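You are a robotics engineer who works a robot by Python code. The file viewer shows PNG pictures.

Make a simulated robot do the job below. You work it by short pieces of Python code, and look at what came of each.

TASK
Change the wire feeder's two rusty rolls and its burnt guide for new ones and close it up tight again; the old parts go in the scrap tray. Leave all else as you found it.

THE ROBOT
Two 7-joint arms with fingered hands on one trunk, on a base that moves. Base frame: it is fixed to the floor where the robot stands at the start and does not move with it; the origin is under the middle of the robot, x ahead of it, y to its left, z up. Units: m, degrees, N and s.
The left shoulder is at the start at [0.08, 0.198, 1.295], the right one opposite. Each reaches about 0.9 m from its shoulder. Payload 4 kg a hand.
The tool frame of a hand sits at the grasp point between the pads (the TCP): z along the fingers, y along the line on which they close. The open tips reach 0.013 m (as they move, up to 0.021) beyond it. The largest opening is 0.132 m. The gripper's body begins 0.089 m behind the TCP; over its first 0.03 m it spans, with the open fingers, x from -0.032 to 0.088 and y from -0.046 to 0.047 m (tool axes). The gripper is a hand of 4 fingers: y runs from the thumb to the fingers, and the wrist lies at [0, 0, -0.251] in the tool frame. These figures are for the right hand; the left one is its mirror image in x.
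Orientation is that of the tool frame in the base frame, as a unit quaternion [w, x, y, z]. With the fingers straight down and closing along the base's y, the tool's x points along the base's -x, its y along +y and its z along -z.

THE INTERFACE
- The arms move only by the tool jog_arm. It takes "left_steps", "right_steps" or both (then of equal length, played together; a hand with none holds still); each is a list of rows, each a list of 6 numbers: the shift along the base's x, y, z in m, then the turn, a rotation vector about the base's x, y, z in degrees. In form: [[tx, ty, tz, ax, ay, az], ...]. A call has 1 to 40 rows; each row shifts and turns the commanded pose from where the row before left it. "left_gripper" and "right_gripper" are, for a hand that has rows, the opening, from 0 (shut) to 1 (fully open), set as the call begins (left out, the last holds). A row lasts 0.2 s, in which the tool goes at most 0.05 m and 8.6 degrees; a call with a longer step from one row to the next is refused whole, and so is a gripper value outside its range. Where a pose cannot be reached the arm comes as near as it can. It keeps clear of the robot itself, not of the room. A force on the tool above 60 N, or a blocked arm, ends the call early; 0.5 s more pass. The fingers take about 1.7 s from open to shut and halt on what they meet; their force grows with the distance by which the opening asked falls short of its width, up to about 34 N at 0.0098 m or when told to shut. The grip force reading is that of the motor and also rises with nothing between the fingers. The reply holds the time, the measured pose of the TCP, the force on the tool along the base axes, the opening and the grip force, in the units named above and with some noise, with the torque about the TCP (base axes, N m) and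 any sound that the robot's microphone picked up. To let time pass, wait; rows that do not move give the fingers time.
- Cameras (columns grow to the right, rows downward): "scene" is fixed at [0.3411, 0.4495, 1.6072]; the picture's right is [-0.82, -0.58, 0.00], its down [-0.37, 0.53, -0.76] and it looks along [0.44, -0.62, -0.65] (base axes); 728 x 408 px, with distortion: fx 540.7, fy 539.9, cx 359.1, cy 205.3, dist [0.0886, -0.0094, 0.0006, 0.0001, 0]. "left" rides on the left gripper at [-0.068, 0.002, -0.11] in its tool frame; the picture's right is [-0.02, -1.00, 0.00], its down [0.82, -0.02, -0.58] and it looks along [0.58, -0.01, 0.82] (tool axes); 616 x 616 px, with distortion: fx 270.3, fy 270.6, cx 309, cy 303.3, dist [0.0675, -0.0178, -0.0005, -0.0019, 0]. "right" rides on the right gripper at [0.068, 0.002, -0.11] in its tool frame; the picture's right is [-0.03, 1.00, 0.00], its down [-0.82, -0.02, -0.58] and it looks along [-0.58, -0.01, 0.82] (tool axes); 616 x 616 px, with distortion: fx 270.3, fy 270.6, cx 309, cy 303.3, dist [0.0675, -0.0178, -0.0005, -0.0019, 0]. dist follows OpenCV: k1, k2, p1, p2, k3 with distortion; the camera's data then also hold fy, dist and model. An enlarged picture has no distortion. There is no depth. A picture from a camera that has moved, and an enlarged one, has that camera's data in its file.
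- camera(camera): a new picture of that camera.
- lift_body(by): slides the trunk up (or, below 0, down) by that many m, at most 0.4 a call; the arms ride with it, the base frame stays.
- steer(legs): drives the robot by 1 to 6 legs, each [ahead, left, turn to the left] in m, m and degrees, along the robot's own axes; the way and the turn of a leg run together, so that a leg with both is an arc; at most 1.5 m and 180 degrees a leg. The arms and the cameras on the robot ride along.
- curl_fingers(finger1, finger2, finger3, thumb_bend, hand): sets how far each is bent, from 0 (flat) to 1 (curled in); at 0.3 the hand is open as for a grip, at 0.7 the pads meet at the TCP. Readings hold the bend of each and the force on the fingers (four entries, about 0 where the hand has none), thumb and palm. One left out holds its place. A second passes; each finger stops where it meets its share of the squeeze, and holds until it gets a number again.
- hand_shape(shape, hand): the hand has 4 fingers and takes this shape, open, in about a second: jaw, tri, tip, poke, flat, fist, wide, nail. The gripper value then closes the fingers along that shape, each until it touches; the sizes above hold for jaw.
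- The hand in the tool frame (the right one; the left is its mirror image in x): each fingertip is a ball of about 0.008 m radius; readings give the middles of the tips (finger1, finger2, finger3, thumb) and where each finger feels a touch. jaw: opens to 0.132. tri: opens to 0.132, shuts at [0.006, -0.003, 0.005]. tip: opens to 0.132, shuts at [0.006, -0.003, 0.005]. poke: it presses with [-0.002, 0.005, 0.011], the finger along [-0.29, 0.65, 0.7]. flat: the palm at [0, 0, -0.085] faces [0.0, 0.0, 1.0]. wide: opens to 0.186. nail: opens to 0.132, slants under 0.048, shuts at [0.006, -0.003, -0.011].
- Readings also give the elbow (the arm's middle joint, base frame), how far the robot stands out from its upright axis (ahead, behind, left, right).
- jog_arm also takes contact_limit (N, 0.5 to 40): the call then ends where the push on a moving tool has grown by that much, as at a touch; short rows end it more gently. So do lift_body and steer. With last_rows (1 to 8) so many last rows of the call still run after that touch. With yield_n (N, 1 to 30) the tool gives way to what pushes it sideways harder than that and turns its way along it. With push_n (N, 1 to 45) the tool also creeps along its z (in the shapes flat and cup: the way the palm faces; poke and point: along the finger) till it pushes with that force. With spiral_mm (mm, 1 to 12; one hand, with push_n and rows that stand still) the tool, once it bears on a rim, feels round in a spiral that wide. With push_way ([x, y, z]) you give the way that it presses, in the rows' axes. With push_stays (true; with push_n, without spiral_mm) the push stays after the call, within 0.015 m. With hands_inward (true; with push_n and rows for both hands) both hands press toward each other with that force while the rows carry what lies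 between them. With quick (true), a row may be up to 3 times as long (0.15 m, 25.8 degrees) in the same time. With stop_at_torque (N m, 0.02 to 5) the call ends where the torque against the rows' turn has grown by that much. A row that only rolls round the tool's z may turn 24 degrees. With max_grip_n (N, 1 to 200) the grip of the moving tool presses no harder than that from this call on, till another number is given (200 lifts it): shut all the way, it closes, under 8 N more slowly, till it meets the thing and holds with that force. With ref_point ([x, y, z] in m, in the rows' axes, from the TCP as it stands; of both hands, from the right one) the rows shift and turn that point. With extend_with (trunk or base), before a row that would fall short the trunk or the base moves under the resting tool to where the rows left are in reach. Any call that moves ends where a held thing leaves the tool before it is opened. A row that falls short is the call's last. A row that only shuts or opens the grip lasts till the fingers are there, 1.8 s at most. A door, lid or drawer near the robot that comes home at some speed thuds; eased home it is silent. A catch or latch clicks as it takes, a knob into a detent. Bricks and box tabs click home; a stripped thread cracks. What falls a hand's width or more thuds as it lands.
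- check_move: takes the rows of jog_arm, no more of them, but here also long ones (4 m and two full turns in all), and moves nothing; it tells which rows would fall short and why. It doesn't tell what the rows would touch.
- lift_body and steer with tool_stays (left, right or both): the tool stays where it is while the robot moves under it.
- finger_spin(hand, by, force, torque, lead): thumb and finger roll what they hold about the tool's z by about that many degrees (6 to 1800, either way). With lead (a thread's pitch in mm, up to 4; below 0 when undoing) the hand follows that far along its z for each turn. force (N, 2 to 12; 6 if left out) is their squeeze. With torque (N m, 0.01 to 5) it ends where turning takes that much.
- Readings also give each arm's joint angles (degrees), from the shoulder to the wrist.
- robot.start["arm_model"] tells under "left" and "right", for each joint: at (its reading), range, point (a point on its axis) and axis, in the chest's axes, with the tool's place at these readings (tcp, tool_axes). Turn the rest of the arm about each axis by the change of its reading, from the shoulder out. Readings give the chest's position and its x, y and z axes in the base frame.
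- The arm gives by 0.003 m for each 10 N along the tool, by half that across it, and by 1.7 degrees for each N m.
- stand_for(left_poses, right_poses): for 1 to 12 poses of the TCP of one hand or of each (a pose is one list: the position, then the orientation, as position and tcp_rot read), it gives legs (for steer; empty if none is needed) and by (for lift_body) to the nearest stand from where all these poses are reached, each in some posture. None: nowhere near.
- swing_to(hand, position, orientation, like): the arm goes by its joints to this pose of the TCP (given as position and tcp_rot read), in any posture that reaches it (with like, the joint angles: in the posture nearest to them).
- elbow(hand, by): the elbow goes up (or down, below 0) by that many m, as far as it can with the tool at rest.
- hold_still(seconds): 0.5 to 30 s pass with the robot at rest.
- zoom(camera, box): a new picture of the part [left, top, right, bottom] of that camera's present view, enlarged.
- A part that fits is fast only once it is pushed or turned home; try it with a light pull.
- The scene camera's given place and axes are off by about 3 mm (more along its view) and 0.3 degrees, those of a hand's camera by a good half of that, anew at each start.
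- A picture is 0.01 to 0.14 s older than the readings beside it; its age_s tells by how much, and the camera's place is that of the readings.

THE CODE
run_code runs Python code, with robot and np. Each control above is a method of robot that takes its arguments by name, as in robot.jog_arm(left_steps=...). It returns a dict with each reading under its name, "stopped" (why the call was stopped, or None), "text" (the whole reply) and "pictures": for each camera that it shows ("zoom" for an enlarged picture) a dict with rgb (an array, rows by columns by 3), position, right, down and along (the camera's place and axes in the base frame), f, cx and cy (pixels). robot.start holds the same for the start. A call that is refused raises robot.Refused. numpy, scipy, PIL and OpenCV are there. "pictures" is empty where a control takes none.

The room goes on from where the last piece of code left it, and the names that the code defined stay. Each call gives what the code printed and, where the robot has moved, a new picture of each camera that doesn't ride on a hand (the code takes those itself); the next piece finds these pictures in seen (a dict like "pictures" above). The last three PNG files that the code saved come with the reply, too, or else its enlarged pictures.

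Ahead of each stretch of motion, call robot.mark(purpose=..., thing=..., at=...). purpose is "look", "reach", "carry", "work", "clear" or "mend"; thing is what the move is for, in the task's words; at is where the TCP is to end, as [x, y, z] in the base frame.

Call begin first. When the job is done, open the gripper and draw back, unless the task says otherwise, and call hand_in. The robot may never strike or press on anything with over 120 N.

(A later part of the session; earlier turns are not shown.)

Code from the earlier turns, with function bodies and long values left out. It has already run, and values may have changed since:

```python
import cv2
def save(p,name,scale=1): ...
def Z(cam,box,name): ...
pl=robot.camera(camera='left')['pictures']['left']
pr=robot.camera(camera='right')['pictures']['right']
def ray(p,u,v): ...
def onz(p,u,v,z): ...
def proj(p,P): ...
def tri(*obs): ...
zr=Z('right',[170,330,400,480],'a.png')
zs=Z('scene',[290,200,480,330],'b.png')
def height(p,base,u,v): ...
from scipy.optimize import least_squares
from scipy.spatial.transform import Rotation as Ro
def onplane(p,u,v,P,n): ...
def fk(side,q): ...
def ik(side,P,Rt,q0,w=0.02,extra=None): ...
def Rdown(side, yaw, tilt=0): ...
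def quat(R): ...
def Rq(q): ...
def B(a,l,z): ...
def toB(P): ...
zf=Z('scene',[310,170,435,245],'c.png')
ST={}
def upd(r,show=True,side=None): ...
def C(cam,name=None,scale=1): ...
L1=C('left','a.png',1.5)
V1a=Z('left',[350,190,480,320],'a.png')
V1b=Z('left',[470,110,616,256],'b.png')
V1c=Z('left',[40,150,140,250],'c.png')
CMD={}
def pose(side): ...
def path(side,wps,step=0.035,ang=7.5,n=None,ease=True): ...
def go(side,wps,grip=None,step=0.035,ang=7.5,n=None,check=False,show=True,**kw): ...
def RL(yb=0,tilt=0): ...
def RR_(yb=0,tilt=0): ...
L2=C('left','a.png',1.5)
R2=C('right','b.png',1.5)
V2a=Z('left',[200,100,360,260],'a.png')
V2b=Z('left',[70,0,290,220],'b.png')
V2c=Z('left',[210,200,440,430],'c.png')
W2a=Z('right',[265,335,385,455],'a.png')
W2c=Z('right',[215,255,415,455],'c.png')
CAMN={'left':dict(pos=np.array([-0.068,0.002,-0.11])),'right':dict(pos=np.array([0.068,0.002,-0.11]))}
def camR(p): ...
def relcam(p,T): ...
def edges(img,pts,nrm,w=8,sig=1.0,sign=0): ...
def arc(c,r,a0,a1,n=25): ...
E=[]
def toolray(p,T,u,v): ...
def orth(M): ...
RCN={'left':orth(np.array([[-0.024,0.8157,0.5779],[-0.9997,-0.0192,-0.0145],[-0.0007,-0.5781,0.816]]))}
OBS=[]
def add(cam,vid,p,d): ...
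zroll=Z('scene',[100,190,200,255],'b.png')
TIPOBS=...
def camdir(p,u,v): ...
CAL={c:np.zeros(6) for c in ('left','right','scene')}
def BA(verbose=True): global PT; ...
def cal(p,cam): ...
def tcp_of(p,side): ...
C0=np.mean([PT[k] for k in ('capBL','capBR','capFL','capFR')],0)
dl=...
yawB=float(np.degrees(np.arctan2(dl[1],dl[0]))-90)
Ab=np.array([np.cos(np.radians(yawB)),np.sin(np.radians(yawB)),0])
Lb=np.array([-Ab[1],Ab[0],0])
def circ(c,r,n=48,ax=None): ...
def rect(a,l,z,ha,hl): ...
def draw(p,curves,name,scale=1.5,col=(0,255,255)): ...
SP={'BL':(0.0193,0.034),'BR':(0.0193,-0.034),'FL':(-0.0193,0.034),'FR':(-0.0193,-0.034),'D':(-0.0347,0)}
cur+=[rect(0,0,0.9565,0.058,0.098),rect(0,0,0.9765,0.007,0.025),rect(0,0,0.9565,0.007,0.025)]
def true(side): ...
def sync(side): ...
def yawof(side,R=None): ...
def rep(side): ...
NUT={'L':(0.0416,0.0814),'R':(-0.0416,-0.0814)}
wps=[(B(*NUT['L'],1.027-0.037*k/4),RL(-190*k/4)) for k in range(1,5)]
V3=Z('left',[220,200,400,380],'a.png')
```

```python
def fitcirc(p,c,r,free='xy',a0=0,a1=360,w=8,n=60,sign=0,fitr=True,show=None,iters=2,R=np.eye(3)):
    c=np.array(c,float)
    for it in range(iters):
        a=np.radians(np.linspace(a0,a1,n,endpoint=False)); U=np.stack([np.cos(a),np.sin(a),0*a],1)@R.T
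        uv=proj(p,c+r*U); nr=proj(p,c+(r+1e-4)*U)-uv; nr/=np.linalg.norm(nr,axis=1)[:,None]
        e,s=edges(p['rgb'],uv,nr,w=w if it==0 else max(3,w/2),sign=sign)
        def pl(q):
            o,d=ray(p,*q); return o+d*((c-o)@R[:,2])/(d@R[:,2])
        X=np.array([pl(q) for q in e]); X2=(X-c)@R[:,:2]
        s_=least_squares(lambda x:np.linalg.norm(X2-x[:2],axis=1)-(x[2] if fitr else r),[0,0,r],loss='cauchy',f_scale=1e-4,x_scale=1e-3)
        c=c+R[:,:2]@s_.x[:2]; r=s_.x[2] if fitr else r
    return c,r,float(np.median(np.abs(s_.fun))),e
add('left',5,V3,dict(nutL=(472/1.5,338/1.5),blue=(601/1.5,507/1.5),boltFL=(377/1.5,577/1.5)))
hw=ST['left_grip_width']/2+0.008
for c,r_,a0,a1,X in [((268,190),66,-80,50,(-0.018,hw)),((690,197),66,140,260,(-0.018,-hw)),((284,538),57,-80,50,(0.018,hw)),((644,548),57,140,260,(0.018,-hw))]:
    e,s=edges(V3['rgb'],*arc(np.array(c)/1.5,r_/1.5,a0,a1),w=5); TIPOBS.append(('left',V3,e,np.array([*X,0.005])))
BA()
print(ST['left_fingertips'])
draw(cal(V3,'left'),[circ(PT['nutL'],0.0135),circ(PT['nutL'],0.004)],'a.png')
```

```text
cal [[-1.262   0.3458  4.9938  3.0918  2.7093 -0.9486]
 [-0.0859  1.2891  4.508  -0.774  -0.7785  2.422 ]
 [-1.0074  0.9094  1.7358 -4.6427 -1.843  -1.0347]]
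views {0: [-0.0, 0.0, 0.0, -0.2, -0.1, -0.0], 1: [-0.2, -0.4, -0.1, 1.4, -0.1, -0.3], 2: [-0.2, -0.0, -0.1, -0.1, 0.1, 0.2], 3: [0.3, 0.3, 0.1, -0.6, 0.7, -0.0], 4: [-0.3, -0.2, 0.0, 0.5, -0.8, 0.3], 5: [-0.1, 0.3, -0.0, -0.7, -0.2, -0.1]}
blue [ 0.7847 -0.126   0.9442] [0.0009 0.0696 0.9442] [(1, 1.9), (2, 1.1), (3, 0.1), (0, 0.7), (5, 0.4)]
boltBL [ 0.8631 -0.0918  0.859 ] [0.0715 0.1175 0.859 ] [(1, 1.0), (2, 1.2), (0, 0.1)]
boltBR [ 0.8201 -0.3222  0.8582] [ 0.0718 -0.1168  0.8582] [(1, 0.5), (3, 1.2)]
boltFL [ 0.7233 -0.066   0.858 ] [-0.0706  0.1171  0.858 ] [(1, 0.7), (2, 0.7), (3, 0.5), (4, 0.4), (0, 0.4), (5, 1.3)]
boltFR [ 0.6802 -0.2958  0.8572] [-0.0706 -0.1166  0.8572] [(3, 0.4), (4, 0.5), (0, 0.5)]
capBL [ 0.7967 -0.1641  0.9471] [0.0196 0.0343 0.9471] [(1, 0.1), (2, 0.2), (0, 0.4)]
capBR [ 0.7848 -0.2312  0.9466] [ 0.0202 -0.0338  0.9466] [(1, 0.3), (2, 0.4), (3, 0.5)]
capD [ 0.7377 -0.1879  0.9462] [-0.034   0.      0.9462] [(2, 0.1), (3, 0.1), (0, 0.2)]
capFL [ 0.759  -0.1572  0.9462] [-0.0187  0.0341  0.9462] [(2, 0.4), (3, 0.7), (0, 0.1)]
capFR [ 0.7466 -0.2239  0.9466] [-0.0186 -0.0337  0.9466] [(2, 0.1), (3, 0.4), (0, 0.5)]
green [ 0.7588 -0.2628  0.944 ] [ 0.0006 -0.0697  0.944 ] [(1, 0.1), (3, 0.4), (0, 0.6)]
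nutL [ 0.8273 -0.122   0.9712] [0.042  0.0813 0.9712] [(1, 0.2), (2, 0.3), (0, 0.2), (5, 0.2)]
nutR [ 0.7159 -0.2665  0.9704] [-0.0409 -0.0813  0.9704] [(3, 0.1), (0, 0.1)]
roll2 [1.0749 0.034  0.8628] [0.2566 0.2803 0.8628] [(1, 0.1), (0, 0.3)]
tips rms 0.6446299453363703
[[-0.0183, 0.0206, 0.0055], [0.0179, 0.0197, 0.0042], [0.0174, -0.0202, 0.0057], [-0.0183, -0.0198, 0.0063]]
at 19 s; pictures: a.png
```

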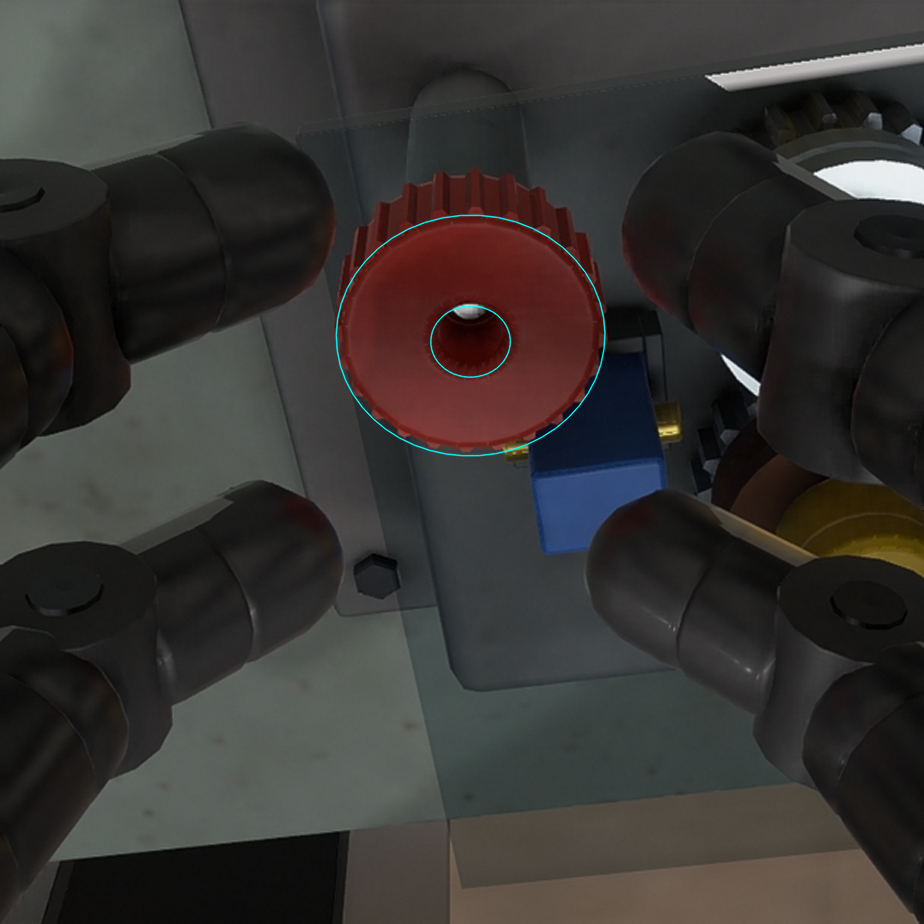

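```python
C0=C0+0.0006*Ab+0.0001*Lb
for n in ('nutL','nutR','capFL','capBR'): print(n,toB(PT[n]))
sync('left')
go('left',[(B(0.0414,0.0813,0.9708),RL(170))],step=0.008)
rep('left')
def grip(side,g,n=1,**kw):
    r=upd(robot.jog_arm(**{side+'_steps':[[0]*6]*n,side+'_gripper':float(g)},**kw),True,side)
    print('  tips',r[side+'_fingertips'],'ff',r[side+'_finger forces'])
    extra=[l for l in r['text'].split('\n') if not l.startswith(('left_','right_','time','trunk','robot x','stands','chest'))]
    if extra: print('  >>',extra)
    return r
r=grip('left',0,max_grip_n=25)
print(r['text'])
rep('left')
V=Z('left',[220,230,400,410],'a.png')
```

```text
nutL [0.0414 0.0812 0.9712]
nutR [-0.0415 -0.0814  0.9704]
capFL [-0.0193  0.034   0.9462]
capBR [ 0.0196 -0.0339  0.9466]
t 19.7 stopped: None base [0.4883, 0.0811, -54.1] chest z 1.3977
  left pos [ 0.827  -0.1215  0.9711] B [0.041  0.0816 0.9711] zax [ 0.0007  0.0039 -1.    ] F [0.3, -0.3, 0.2] T [0.0, 0.02, 0.0] w 0.0231 gf 0.0 q [-7.9, -38.9, 61.6, 92.4, 65.9, -154.9, -162.4]
  >> ["left joints allow a turn about the tool's z of: [10.0, -350.0]"]
  true left B [0.0408 0.0816 0.9706] yaw 170.08 z [ 0.0008  0.008  -1.    ] cmd err mm [-0.5604  0.3785 -0.1709] [ 0.4573 -0.0448  0.0795]
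t 21.0 stopped: None base [0.4883, 0.0811, -54.1] chest z 1.3977
  left pos [ 0.8275 -0.1215  0.971 ] B [0.0415 0.0817 0.971 ] zax [-0.0009  0.0063 -1.    ] F [1.9, -1.6, 0.5] T [0.0, -0.04, -0.01] w 0.0 gf 20.3 q [-7.9, -38.9, 61.6, 92.5, 65.8, -154.8, -162.5]
  tips [[-0.0179, 0.0059, 0.0051], [0.0176, 0.0052, 0.0047], [0.0177, -0.0058, 0.0057], [-0.0194, -0.0069, 0.0059]] ff [5.6, 0.1, 0.0, 0.0, 5.9, 0.0]
  >> ["left joints allow a turn about the tool's z of: [10.0, -350.0]"]
time: 21.0
left_position: [0.8275, -0.1215, 0.971]
left_tcp_rot: [-0.001, 0.178, 0.984, 0.003]
left_ft_force: [1.9, -1.6, 0.5]
left_mean force: [0.44, -0.49, 0.2]
left_ft_torque: [0.0, -0.04, -0.01]
left_grip_width: 0.0
left_finger_force: 20.3
left_shape: tip
left_bend: [0.71, 0.71, 0.71, 0.7]
left_finger forces: [5.6, 0.1, 0.0, 0.0, 5.9, 0.0]
left_fingertips: [[-0.0179, 0.0059, 0.0051], [0.0176, 0.0052, 0.0047], [0.0177, -0.0058, 0.0057], [-0.0194, -0.0069, 0.0059]]
left_touch: [[-0.0165, 0.0021, 0.0052], -, -, [-0.0156, -0.0039, 0.005]]
left_joint angles: [-7.9, -38.9, 61.6, 92.5, 65.8, -154.8, -162.5]
left_elbow: [0.691, 0.1357, 1.1258]
right_position: [0.6107, -0.382, 1.0551]
right_tcp_rot: [0.001, -0.395, 0.919, 0.002]
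right_ft_force: [-1.2, 0.3, 0.0]
right_mean force: [0.0, 0.19, -0.14]
right_ft_torque: [0.0, -0.02, 0.02]
right_grip_width: 0.1319
right_finger_force: 0.1
right_shape: jaw
right_bend: [0.3, 0.3, 0.3, 0.3]
right_finger forces: [0.1, 0.0, 0.0, 0.0, 0.1, 0.1]
right_fingertips: [[0.0185, 0.0739, 0.0044], [-0.018, 0.0739, 0.0053], [-0.0181, -0.0734, 0.0047], [0.019, -0.0744, 0.0059]]
right_joint angles: [-4.1, -30.1, 90.4, 56.8, 109.0, 160.7, -77.9]
right_elbow: [0.4272, -0.1621, 1.2033]
left joints allow a turn about the tool's z of: [10.0, -350.0]
trunk travel left (down, up): [-0.808, 0.032]
robot x, y, heading: [0.4883, 0.0811, -54.1]
stands out: [0.534, 0.275, 0.275, 0.275]
chest position: [0.4884, 0.077, 1.3977]
chest axes: [[0.5841, -0.8117, -0.0014], [0.8117, 0.5841, -0.0003], [0.0011, -0.001, 1.0]]
  true left B [0.0409 0.082  0.9716] yaw 170.20 z [-0.0007  0.0076 -1.    ] cmd err mm [-0.366   0.7989  0.8123] [0.4332 0.0384 0.1977]
at 21 s; pictures: scene, a.png
```

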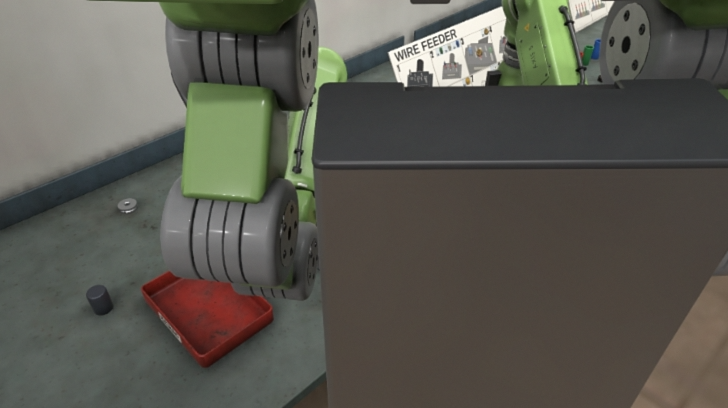

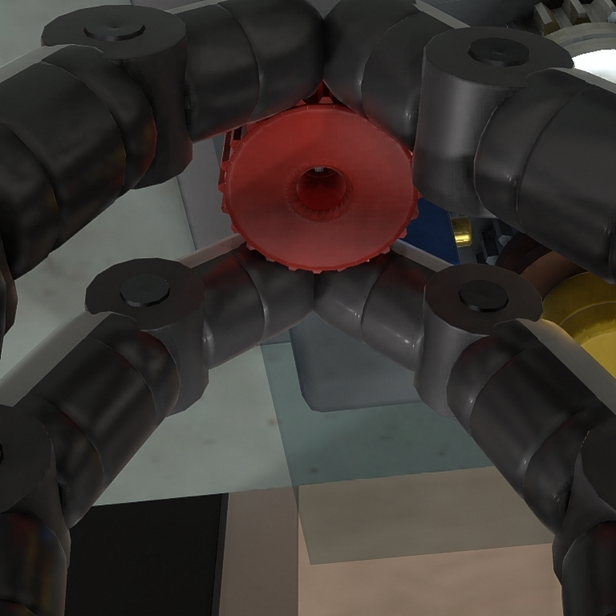

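```python
W=Z('right',[290,410,370,490],'b.png')
P,R=true('left')
def ballc(p,c,r):
    d=c-np.array(p['position']); d/=np.linalg.norm(d); u=np.cross(d,[0,0,1.]); u/=np.linalg.norm(u); v=np.cross(d,u)
    a=np.linspace(0,2*np.pi,40); return c+r*(np.outer(np.cos(a),u)+np.outer(np.sin(a),v))
def tipsc(p,side='left'):
    P,R=true(side); return [ballc(p,P+R@np.array(t),0.008) for t in ST[side+'_fingertips']]
Wc=cal(W,'right'); draw(Wc,[circ(PT['nutL'],0.0133),circ(PT['nutL']-[0,0,0.012],0.0133)]+tipsc(Wc),'b.png')
Vc=cal(V,'left'); draw(Vc,[circ(PT['nutL'],0.0133)]+tipsc(Vc),'a.png')
```

```text
at 21 s; pictures: b.png, a.png
```

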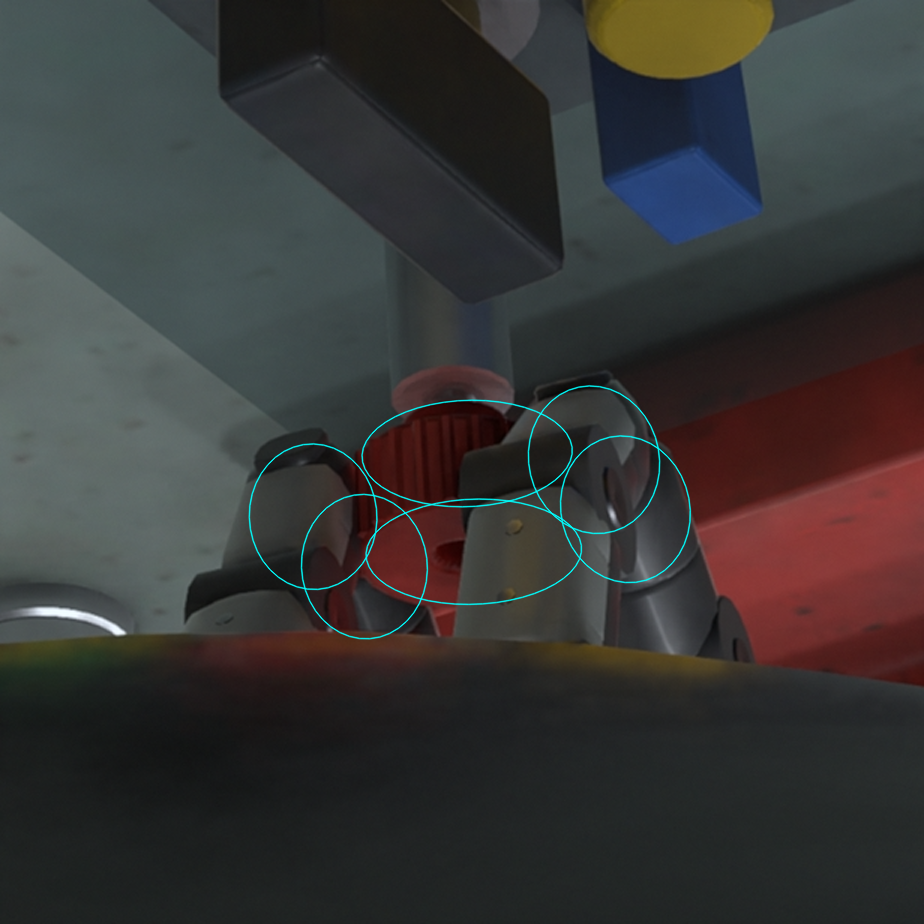

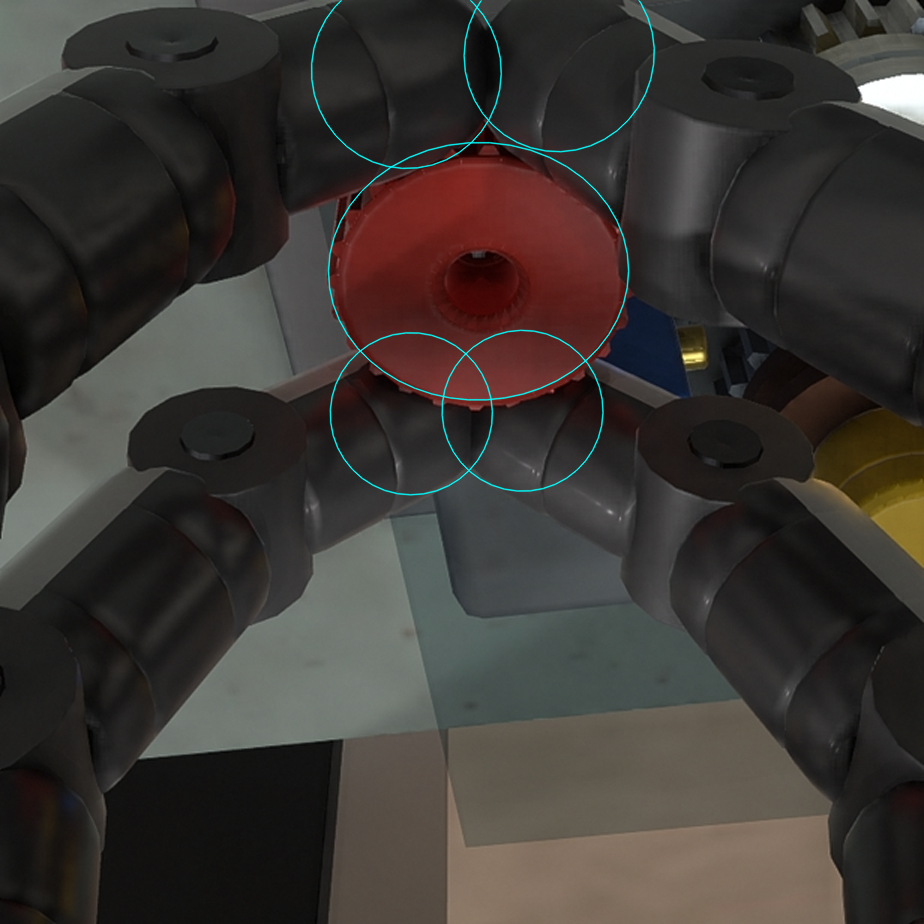

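```python
PN=np.array([-0.018,0,0.005]); PF=np.array([0.018,0,0.005])
def at(P,R,pt=PN): return (np.array(P)-R@pt,R)
def pinch(side='left',pt=PN):
    P,R=true(side); return P+R@pt
robot.mark(purpose='mend',thing='left cover nut',at=list(at(B(0.0414,0.0813,0.9658),RL(170))[0]))
rows,end=path('left',[at(B(0.0414,0.0813,0.9658),RL(170))],step=0.008)
r=upd(robot.jog_arm(left_steps=[[0]*6]*2+rows,left_gripper=0.28),True,'left'); CMD['left']=end
rep('left')
V=Z('left',[220,180,400,360],'a.png'); Vc=cal(V,'left'); draw(Vc,[circ(PT['nutL'],0.0133)]+tipsc(Vc),'a.png')
r=grip('left',0,max_grip_n=200)
print(r.get('left_touch'),r.get('left_mean force'))
rep('left')
V=Z('left',[220,180,400,360],'b.png'); Vc=cal(V,'left'); draw(Vc,[circ(PT['nutL'],0.0133)]+tipsc(Vc),'b.png')
```

```text
t 23.2 stopped: None base [0.4883, 0.0811, -54.1] chest z 1.3977
  left pos [ 0.8115 -0.1133  0.9707] B [0.0242 0.0868 0.9707] zax [-0.0009  0.0063 -1.    ] F [0.2, 0.4, 0.0] T [0.01, 0.03, 0.01] w 0.0373 gf 0.1 q [-10.3, -42.3, 61.7, 95.5, 65.0, -153.9, -160.8]
  true left B [0.0234 0.0867 0.9712] yaw 170.21 z [ 0.0014  0.0059 -1.    ] cmd err mm [0.0996 2.2662 0.4444] [ 0.3393 -0.078   0.2115]
t 24.5 stopped: None base [0.4883, 0.0811, -54.1] chest z 1.3977
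  left pos [ 0.8099 -0.1137  0.9718] B [0.0227 0.0862 0.9718] zax [-0.0029  0.0066 -1.    ] F [-0.5, 0.0, 0.3] T [-0.03, 0.01, 0.03] w 0.0182 gf 0.1 q [-10.4, -42.2, 61.9, 95.2, 65.1, -154.0, -160.7]
  tips [[-0.0177, 0.0179, 0.0055], [0.0178, 0.0103, 0.0069], [0.0186, -0.0104, 0.0045], [-0.0182, -0.0225, 0.0051]] ff [0.6, 0.0, 0.0, 0.0, 0.5, 0.0]
  >> ["left joints allow a turn about the tool's z of: [20.0, -350.0]"]
[[-0.0194, 0.0114, 0.0055], None, None, [-0.0182, -0.0153, 0.0051]] [-0.08, 0.04, 0.38]
  true left B [0.0234 0.0868 0.9719] yaw 170.16 z [-0.0003  0.0061 -1.    ] cmd err mm [0.1374 2.3466 1.0558] [0.3507 0.0171 0.159 ]
at 25 s; pictures: scene, a.png, b.png
```

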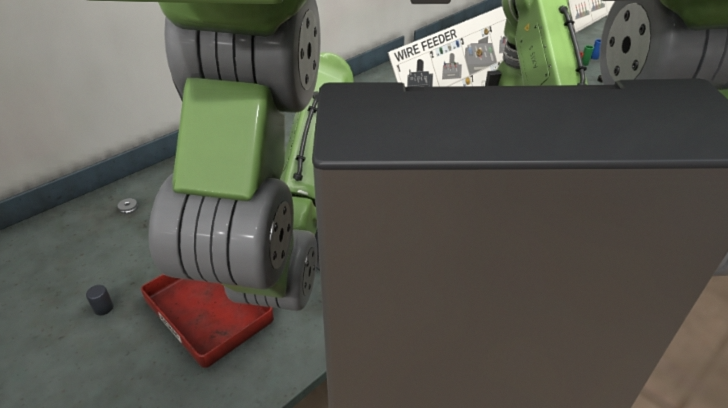

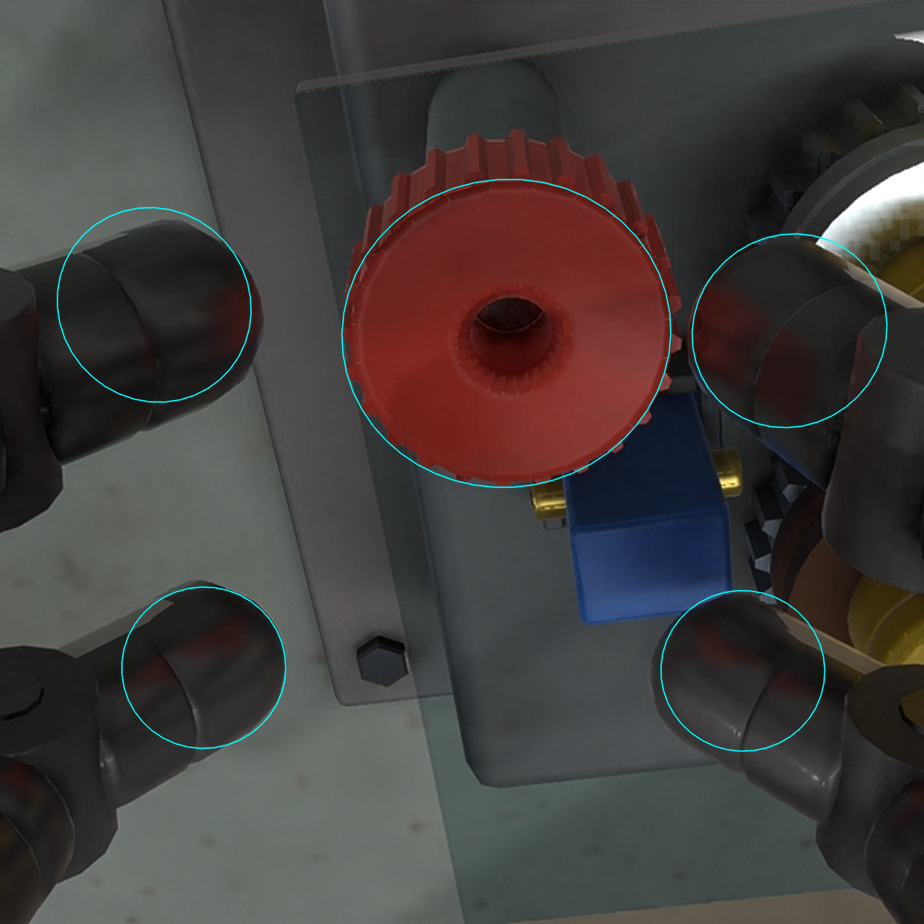

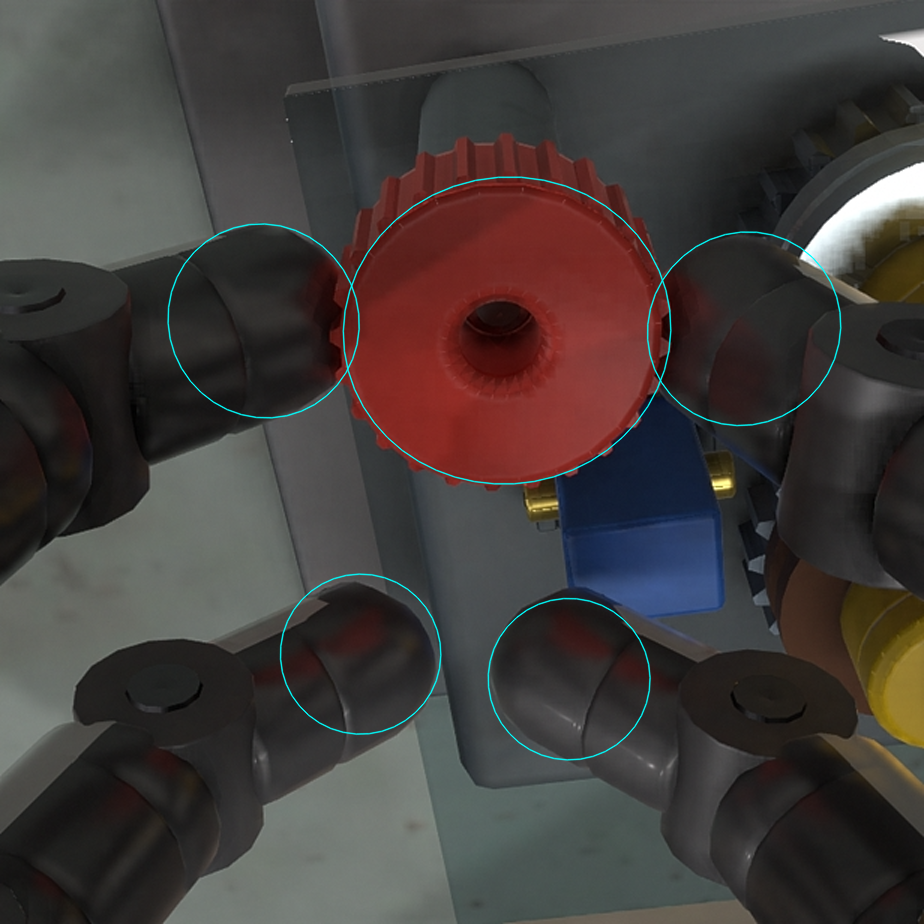

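```python
def info(r,side='left'):
    print('  w',r[side+'_grip_width'],'gf',r[side+'_finger_force'],'ff',r[side+'_finger forces'],'bend',r[side+'_bend'],'meanF',r.get(side+'_mean force'),'F',r[side+'_ft_force'],'T',r[side+'_ft_torque'])
    print('  tips',r[side+'_fingertips'],'touch',r.get(side+'_touch'))
r=upd(robot.hold_still(seconds=0.5),True,'left'); info(r); rep('left');
```

```text
t 25.0 stopped: None base [0.4883, 0.0811, -54.1] chest z 1.3977
  left pos [ 0.8099 -0.1133  0.9715] B [0.0226 0.0866 0.9715] zax [-0.0029  0.0066 -1.    ] F [0.0, -0.1, 0.5] T [0.03, -0.01, 0.0] w 0.0168 gf 33.7 q [-10.4, -42.3, 61.8, 95.2, 65.1, -154.0, -160.7]
  w 0.0168 gf 33.7 ff [21.5, 0.1, 0.0, 0.0, 21.6, 0.0] bend [0.66, 0.72, 0.72, 0.62] meanF [0.15, -0.01, 0.46] F [0.0, -0.1, 0.5] T [0.03, -0.01, 0.0]
  tips [[-0.0175, 0.0163, 0.0042], [0.0176, 0.0049, 0.0029], [0.0184, -0.005, 0.005], [-0.0185, -0.0201, 0.0045]] touch [[-0.018, 0.011, 0.0044], None, None, [-0.0173, -0.0152, 0.0051]]
  true left B [0.0233 0.0871 0.9715] yaw 170.17 z [-0.0011  0.0065 -1.    ] cmd err mm [0.1522 2.6853 0.7138] [0.3752 0.0601 0.166 ]
at 25 s; pictures: scene
```

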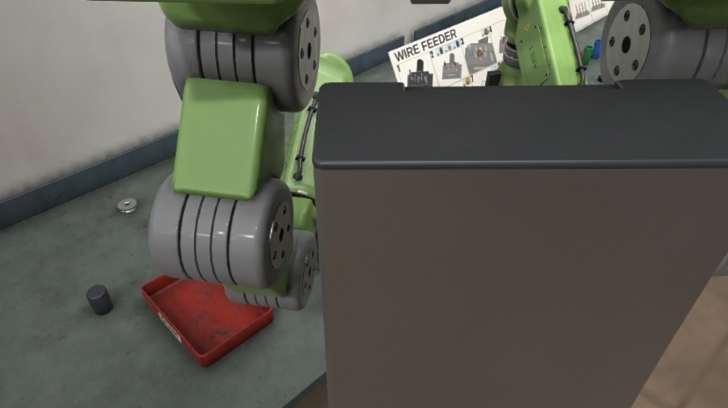

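```python
def nutref(side='left'):
    t=np.array(ST[side+'_fingertips']); y=(t[0,1]+t[3,1])/2
    return np.array([-0.018,y,0.005])
def turn(deg,ref,pitch=0.0,per=8.5,shift=(0,0,0),side='left',**kw):
    n=int(np.ceil(abs(deg)/per)); R=Rq(ST[side+'_tcp_rot'])
    rows=[[shift[0]/n,shift[1]/n,shift[2]/n+pitch*deg/360/n,0,0,deg/n] for _ in range(n)]
    r=upd(robot.jog_arm(**{side+'_steps':rows},ref_point=list(map(float,R@ref)),**kw),True,side); sync(side)
    extra=[l for l in r['text'].split('\n') if not l.startswith(('left_','right_','time','trunk','robot x','stands','chest'))]
    if extra: print('  >>',extra)
    info(r,side); P,R=CMD[side]; print('  ref at',toB(P+R@ref),'yaw',yawof(side,R))
    return r
robot.mark(purpose='work',thing='left cover nut',at=list(B(0.0414,0.0813,0.972)))
ref=np.array([-0.018,-0.002,0.005])
Z('left',[220,180,400,360],'a.png')
turn(42,ref,0.0012)
Z('left',[220,180,400,360],'b.png');
```

```text
t 26.5 stopped: None base [0.4884, 0.0811, -54.1] chest z 1.3992
  left pos [ 0.8086 -0.1274  0.971 ] B [0.024  0.0725 0.971 ] zax [-0.002  -0.0004 -1.    ] F [4.5, -2.9, 0.6] T [-0.01, 0.06, -0.08] w 0.0173 gf 34.3 q [-11.9, -45.9, 70.8, 86.7, 58.2, -145.5, -124.0]
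  >> ["left joints allow a turn about the tool's z of: [60.0, -310.0]"]
  w 0.0173 gf 34.3 ff [29.5, 0.0, 0.0, 0.1, 33.7, 0.0] bend [0.66, 0.72, 0.72, 0.62] meanF None F [4.5, -2.9, 0.6] T [-0.01, 0.06, -0.08]
  tips [[-0.0175, 0.0163, 0.0042], [0.0176, 0.0049, 0.0029], [0.0175, -0.0037, 0.0032], [-0.0182, -0.019, 0.0038]] touch [[-0.0185, 0.0109, 0.0044], None, None, [-0.0174, -0.0153, 0.004]]
  ref at [0.0408 0.0791 0.9655] yaw -147.639044594288
at 27 s; pictures: scene, a.png, b.png
```

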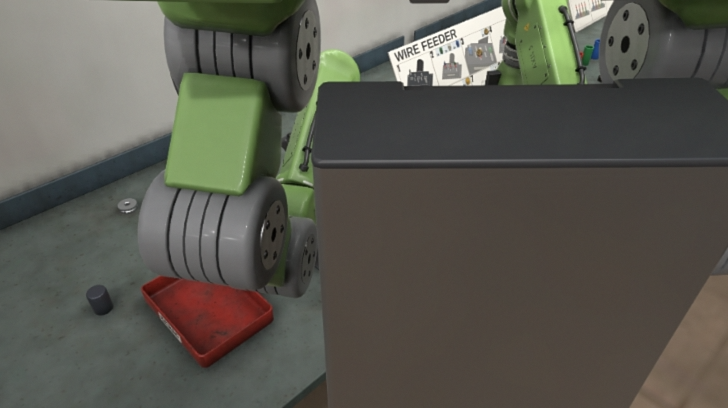

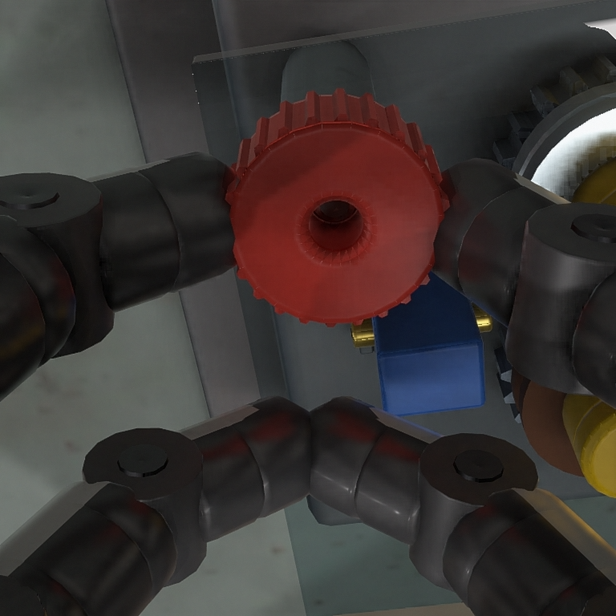

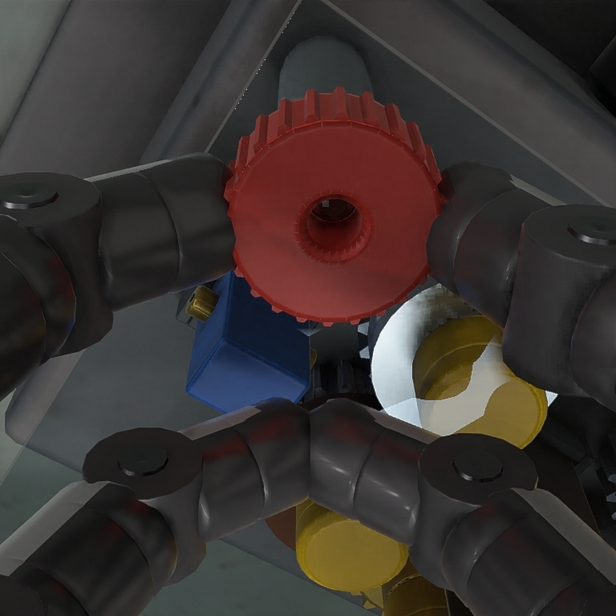

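```python
turn(295,ref,0.0015,shift=(0.0005,-0.0003,0.0003))
Z('left',[220,180,400,360],'a.png')
W=Z('right',[290,410,370,490],'b.png')
```

```text
t 34.0 stopped: None base [0.4883, 0.0811, -54.1] chest z 1.381
  left pos [ 0.8146 -0.107   0.9717] B [0.0261 0.0936 0.9717] zax [ 0.0022  0.0056 -1.    ] F [-1.0, 5.6, 1.1] T [0.01, -0.01, 0.04] w 0.0171 gf 34.0 q [-9.1, -62.5, 91.7, 76.6, 49.8, -134.6, 160.2]
  >> ["left joints allow a turn about the tool's z of: [350.0, -10.0]"]
  w 0.0171 gf 34.0 ff [34.1, 0.1, 0.1, 0.1, 31.3, 0.1] bend [0.66, 0.72, 0.72, 0.62] meanF None F [-1.0, 5.6, 1.1] T [0.01, -0.01, 0.04]
  tips [[-0.0175, 0.0163, 0.0042], [0.0176, 0.0049, 0.0029], [0.0175, -0.0037, 0.0032], [-0.0191, -0.0183, 0.0045]] touch [[-0.0176, 0.0115, 0.0047], None, None, [-0.0187, -0.0157, 0.0037]]
  ref at [0.0404 0.0812 0.9673] yaw 147.48123808471098
at 34 s; pictures: scene, a.png, b.png
```

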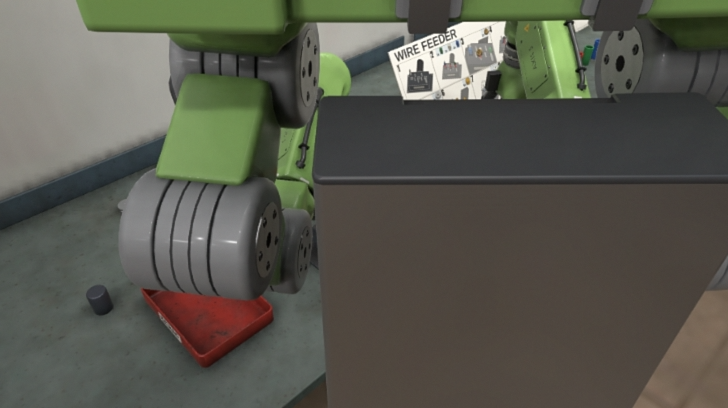

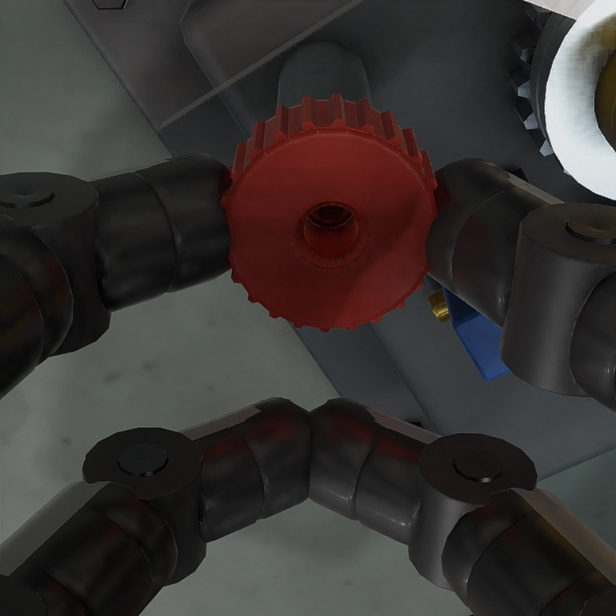

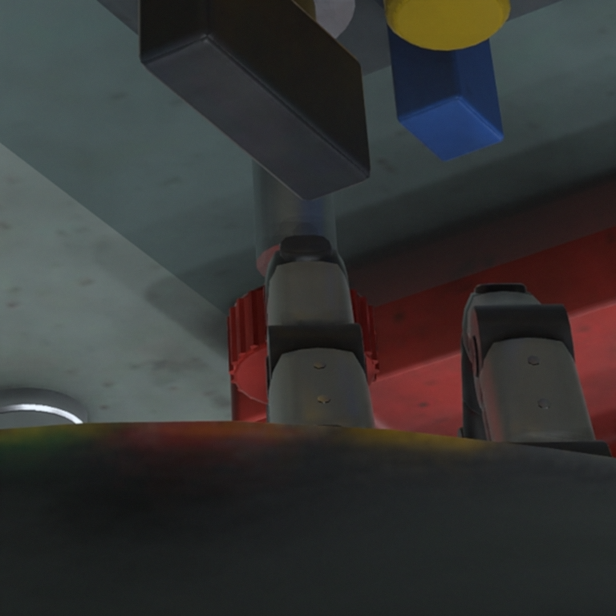

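```python
def rewind(deg,center,side='left',per=17,g=0.27,pt=PN):
    P,R=true(side); n=int(np.ceil(abs(deg)/per)); sh=np.array(center)-(P+R@pt)
    tilt=np.degrees(np.cross(R[:,2],[0,0,-1.]))*0
    rows=[[0]*6]*2+[[*map(float,sh/n),0,0,deg/n] for _ in range(n)]
    r=upd(robot.jog_arm(**{side+'_steps':rows,side+'_gripper':g},ref_point=list(map(float,R@pt))),True,side); sync(side)
    P,R=CMD[side]; print('  pinch at',toB(P+R@pt),'yaw',yawof(side,R)); return r
def locate(zc,r,box=[220,180,400,360],name='a.png',guess=None,side='left',**kw):
    # circle (horizontal, at height zc) as seen now, in the tool frame and in the feeder frame
    V=Z(side,box,name); Vc=cal(V,side); P,R=tcp_of(V,side)
    g=np.array(guess if guess is not None else P+R@PN); g[2]=zc
    c,rr,res,e=fitcirc(Vc,g,r,w=14,iters=3,**kw)
    draw(Vc,[circ(c,rr)],name); print('  circle B',toB(c),'tool',R.T@(c-P),'r %.4f res %.5f'%(rr,res)); return c,V
try:
    rewind(-337,B(0.0414,0.0813,0.968))
except robot.Refused as e:
    print('refused',e); rewind(-337,B(0.0414,0.0813,0.968),per=8.9*0+8.6) if False else None
c,V=locate(0.9732,0.0128)
```

```text
refused row 3 steps farther than a row can; nothing moved
  circle B [0.0406 0.0815 0.9732] tool [-0.018  -0.0015 -0.0009] r 0.0127 res 0.00010
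at 34 s; pictures: scene, a.png
```

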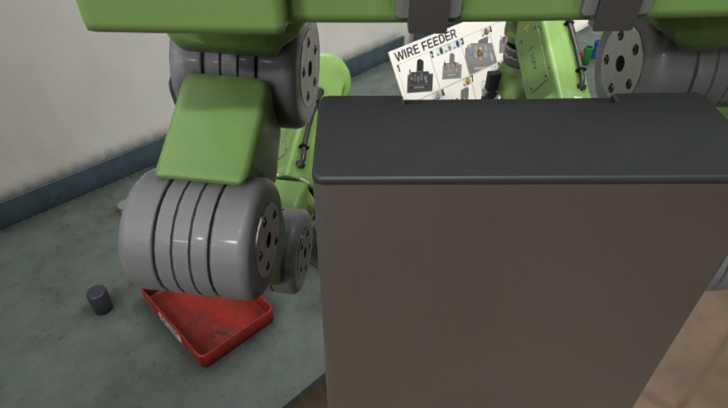

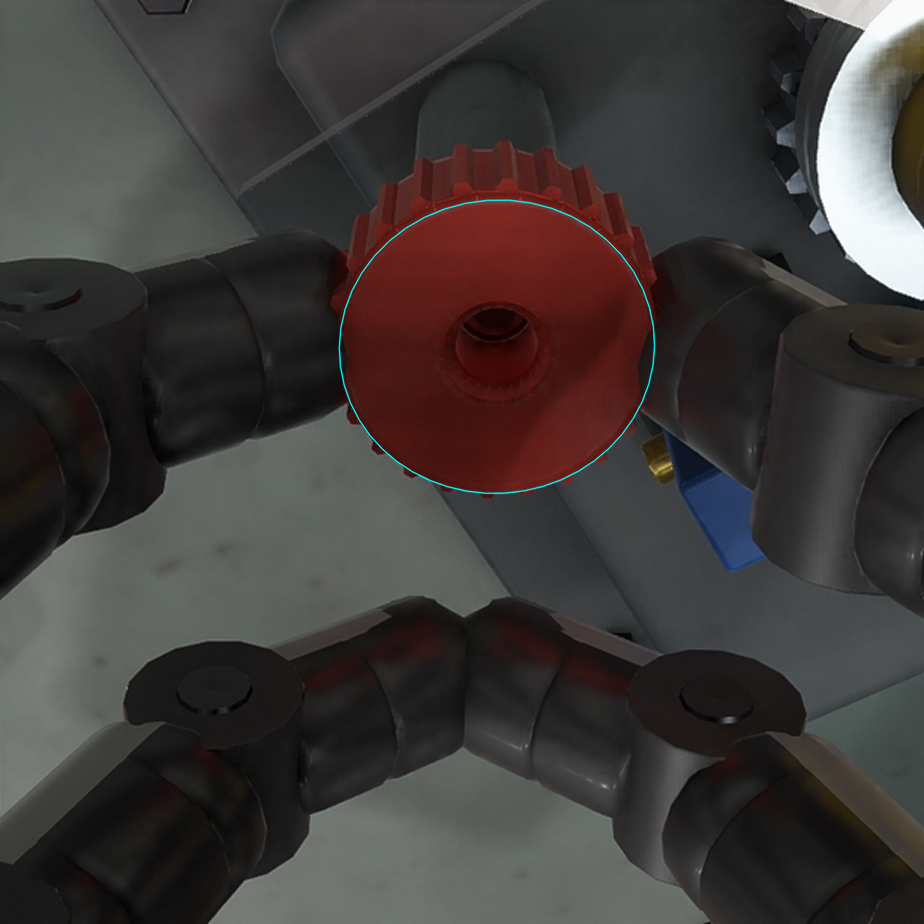

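```python
def rewind(deg,center,side='left',per=14,g=0.28,pt=PN):
    P,R=true(side); n=int(np.ceil(abs(deg)/per))+1; sh=np.array(center)-(P+R@pt)
    w=np.ones(n); w[0]=w[-1]=0.5; w/=w.sum()
    rows=[[0]*6]*3+[[*map(float,sh*k),0,0,float(deg*k)] for k in w]+[[0]*6]
    r=upd(robot.jog_arm(**{side+'_steps':rows,side+'_gripper':g},ref_point=list(map(float,R@pt)),quick=True),True,side); sync(side)
    P,R=CMD[side]; print('  pinch at',toB(P+R@pt),'yaw',yawof(side,R)); return r
rewind(-337,B(0.0414,0.0813,0.968))
c,V=locate(0.9732,0.0128)
```

```text
t 41.7 stopped: None base [0.4883, 0.0811, -54.1] chest z 1.4044
  left pos [ 0.81   -0.1171  0.9717] B [0.0234 0.0828 0.9717] zax [-0.0013  0.0043 -1.    ] F [0.5, -0.4, -0.8] T [-0.01, 0.03, 0.01] w 0.0381 gf 0.0 q [-10.6, -38.3, 56.4, 97.6, 66.8, -155.7, -159.0]
  pinch at [0.0423 0.0785 0.9665] yaw 170.1131726272228
  circle B [0.0418 0.0804 0.9732] tool [-0.0171  0.0018 -0.0017] r 0.0131 res 0.00038
at 42 s; pictures: scene, a.png
```

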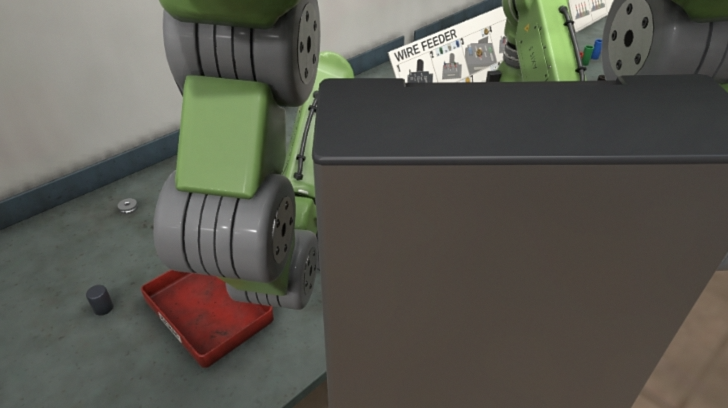

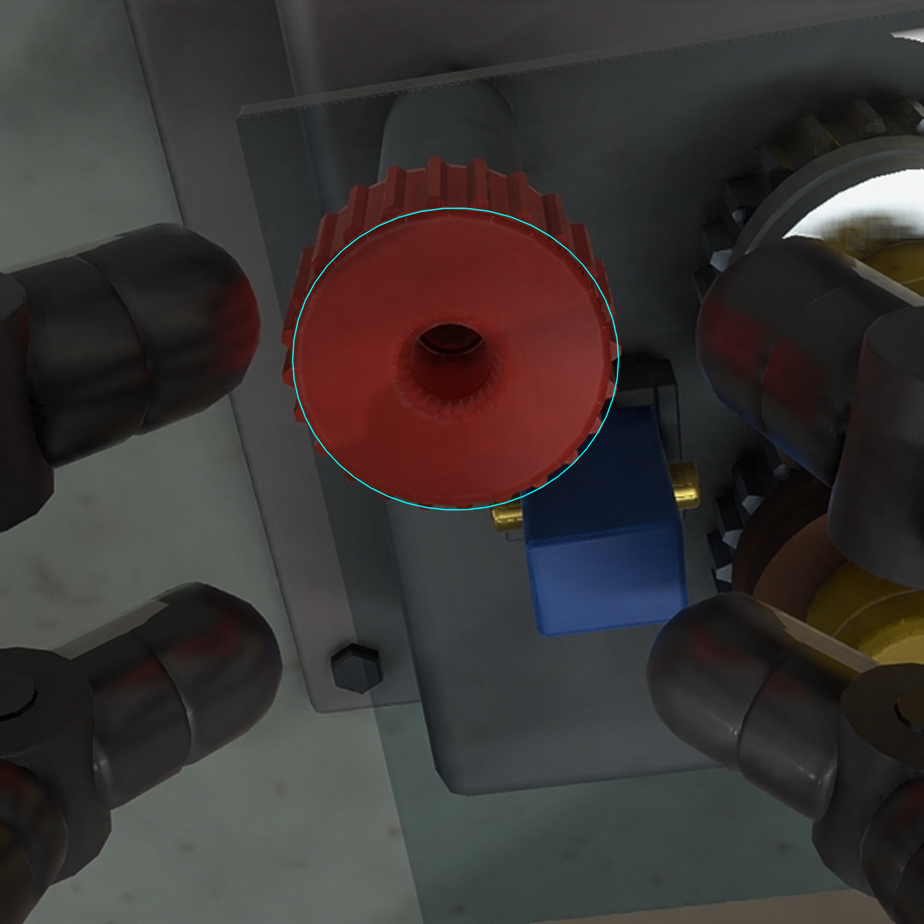

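```python
def close_on(shift,side='left',nwait=6,mg=200,g=0.0):
    rows=[[*map(float,shift),0,0,0]]+[[0]*6]*nwait
    r=upd(robot.jog_arm(**{side+'_steps':rows,side+'_gripper':g},max_grip_n=mg),True,side); info(r,side)
    CMD[side]=(CMD[side][0]+np.array(shift),CMD[side][1]); return r
P,R=true('left')
close_on(R@np.array([0.0005,0.0021,-0.0015]))
ref=nutref(); print(ref)
Z('left',[220,180,400,360],'a.png')
if ST['left_finger forces'][0]>10:
    turn(337,ref,0.0022)
    Z('left',[220,180,400,360],'b.png'); W=Z('right',[290,410,370,490],'c.png')
```

```text
t 43.5 stopped: None base [0.4883, 0.0811, -54.1] chest z 1.4045
  left pos [ 0.8087 -0.1167  0.974 ] B [0.0221 0.083  0.974 ] zax [-0.0016  0.0023 -1.    ] F [0.8, 0.2, 0.3] T [-0.04, 0.0, 0.03] w 0.0143 gf 0.8 q [-10.7, -38.8, 56.9, 97.6, 67.0, -156.0, -158.6]
  w 0.0143 gf 0.8 ff [0.1, 0.0, 0.1, 0.0, 0.1, 0.0] bend [0.61, 0.69, 0.71, 0.64] meanF [0.05, 0.24, 0.37] F [0.8, 0.2, 0.3] T [-0.04, 0.0, 0.03]
  tips [[-0.0179, 0.0232, 0.0048], [0.0185, 0.0086, 0.0049], [0.0183, -0.0046, 0.0069], [-0.0179, -0.0183, 0.0067]] touch None
[-0.018   0.0024  0.005 ]
at 43 s; pictures: scene, a.png
```

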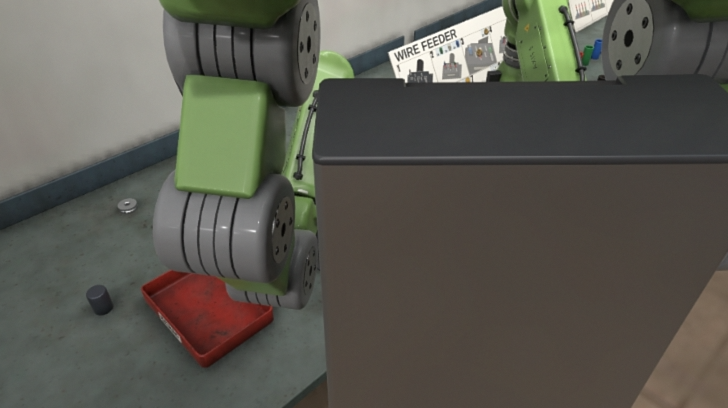

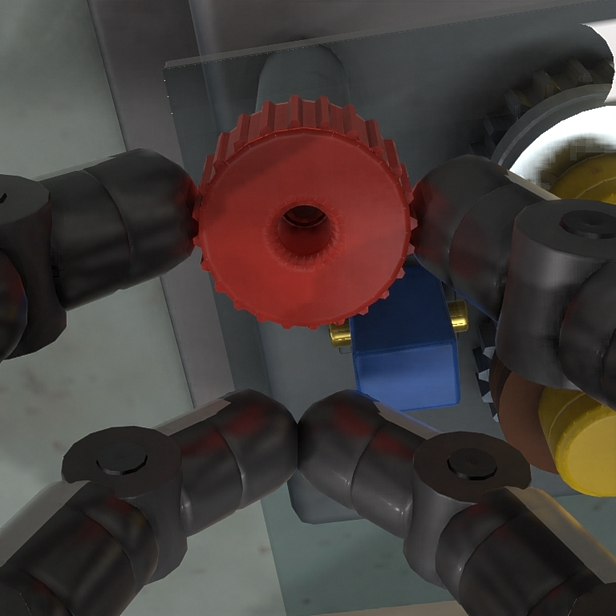

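```python
r=upd(robot.hold_still(seconds=0.5),False); info(r)
ref=nutref(); print(ref)
if ST['left_finger forces'][0]>10:
    turn(337,ref,0.0022)
    Z('left',[220,180,400,360],'b.png'); W=Z('right',[290,410,370,490],'c.png')
```

```text
w 0.0117 gf 34.3 ff [4.4, 0.1, 0.1, 0.0, 4.8, 0.0] bend [0.62, 0.7, 0.71, 0.64] meanF [-0.54, -0.22, 0.09] F [0.0, -0.2, 0.6] T [0.03, 0.0, -0.01]
  tips [[-0.0177, 0.0213, 0.0056], [0.018, 0.0072, 0.0054], [0.0183, -0.0046, 0.0069], [-0.0187, -0.0177, 0.0053]] touch [[-0.0184, 0.0152, 0.0057], None, None, [-0.0189, -0.012, 0.0048]]
[-0.018   0.0018  0.005 ]
at 44 s; pictures: scene
```

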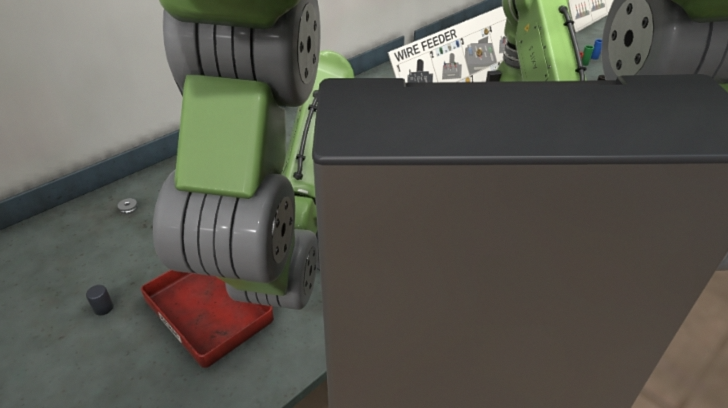

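```python
Z('left',[220,180,400,360],'a.png')
turn(337,ref,0.0022)
Z('left',[220,180,400,360],'b.png'); W=Z('right',[290,410,370,490],'c.png')
```

```text
t 52.5 stopped: None base [0.4883, 0.0811, -54.1] chest z 1.38
  left pos [ 0.8121 -0.111   0.9761] B [0.0244 0.0892 0.9761] zax [-0.0041  0.0059 -1.    ] F [-1.6, -2.6, -2.9] T [0.07, 0.12, -0.11] w 0.0113 gf 33.6 q [-9.5, -65.7, 96.0, 74.5, 48.9, -132.9, 159.5]
  >> ["left joints allow a turn about the tool's z of: [350.0, -10.0]"]
  w 0.0113 gf 33.6 ff [30.0, 0.0, 0.0, 0.0, 33.3, 0.0] bend [0.63, 0.71, 0.72, 0.65] meanF None F [-1.6, -2.6, -2.9] T [0.07, 0.12, -0.11]
  tips [[-0.0178, 0.019, 0.0043], [0.0176, 0.0048, 0.0056], [0.0176, -0.0023, 0.0053], [-0.0192, -0.0151, 0.0035]] touch [[-0.0182, 0.0151, 0.0042], None, None, [-0.0201, -0.0107, 0.0043]]
  ref at [0.0414 0.0814 0.9695] yaw 147.50202550279602
at 52 s; pictures: scene, a.png, b.png, c.png
```

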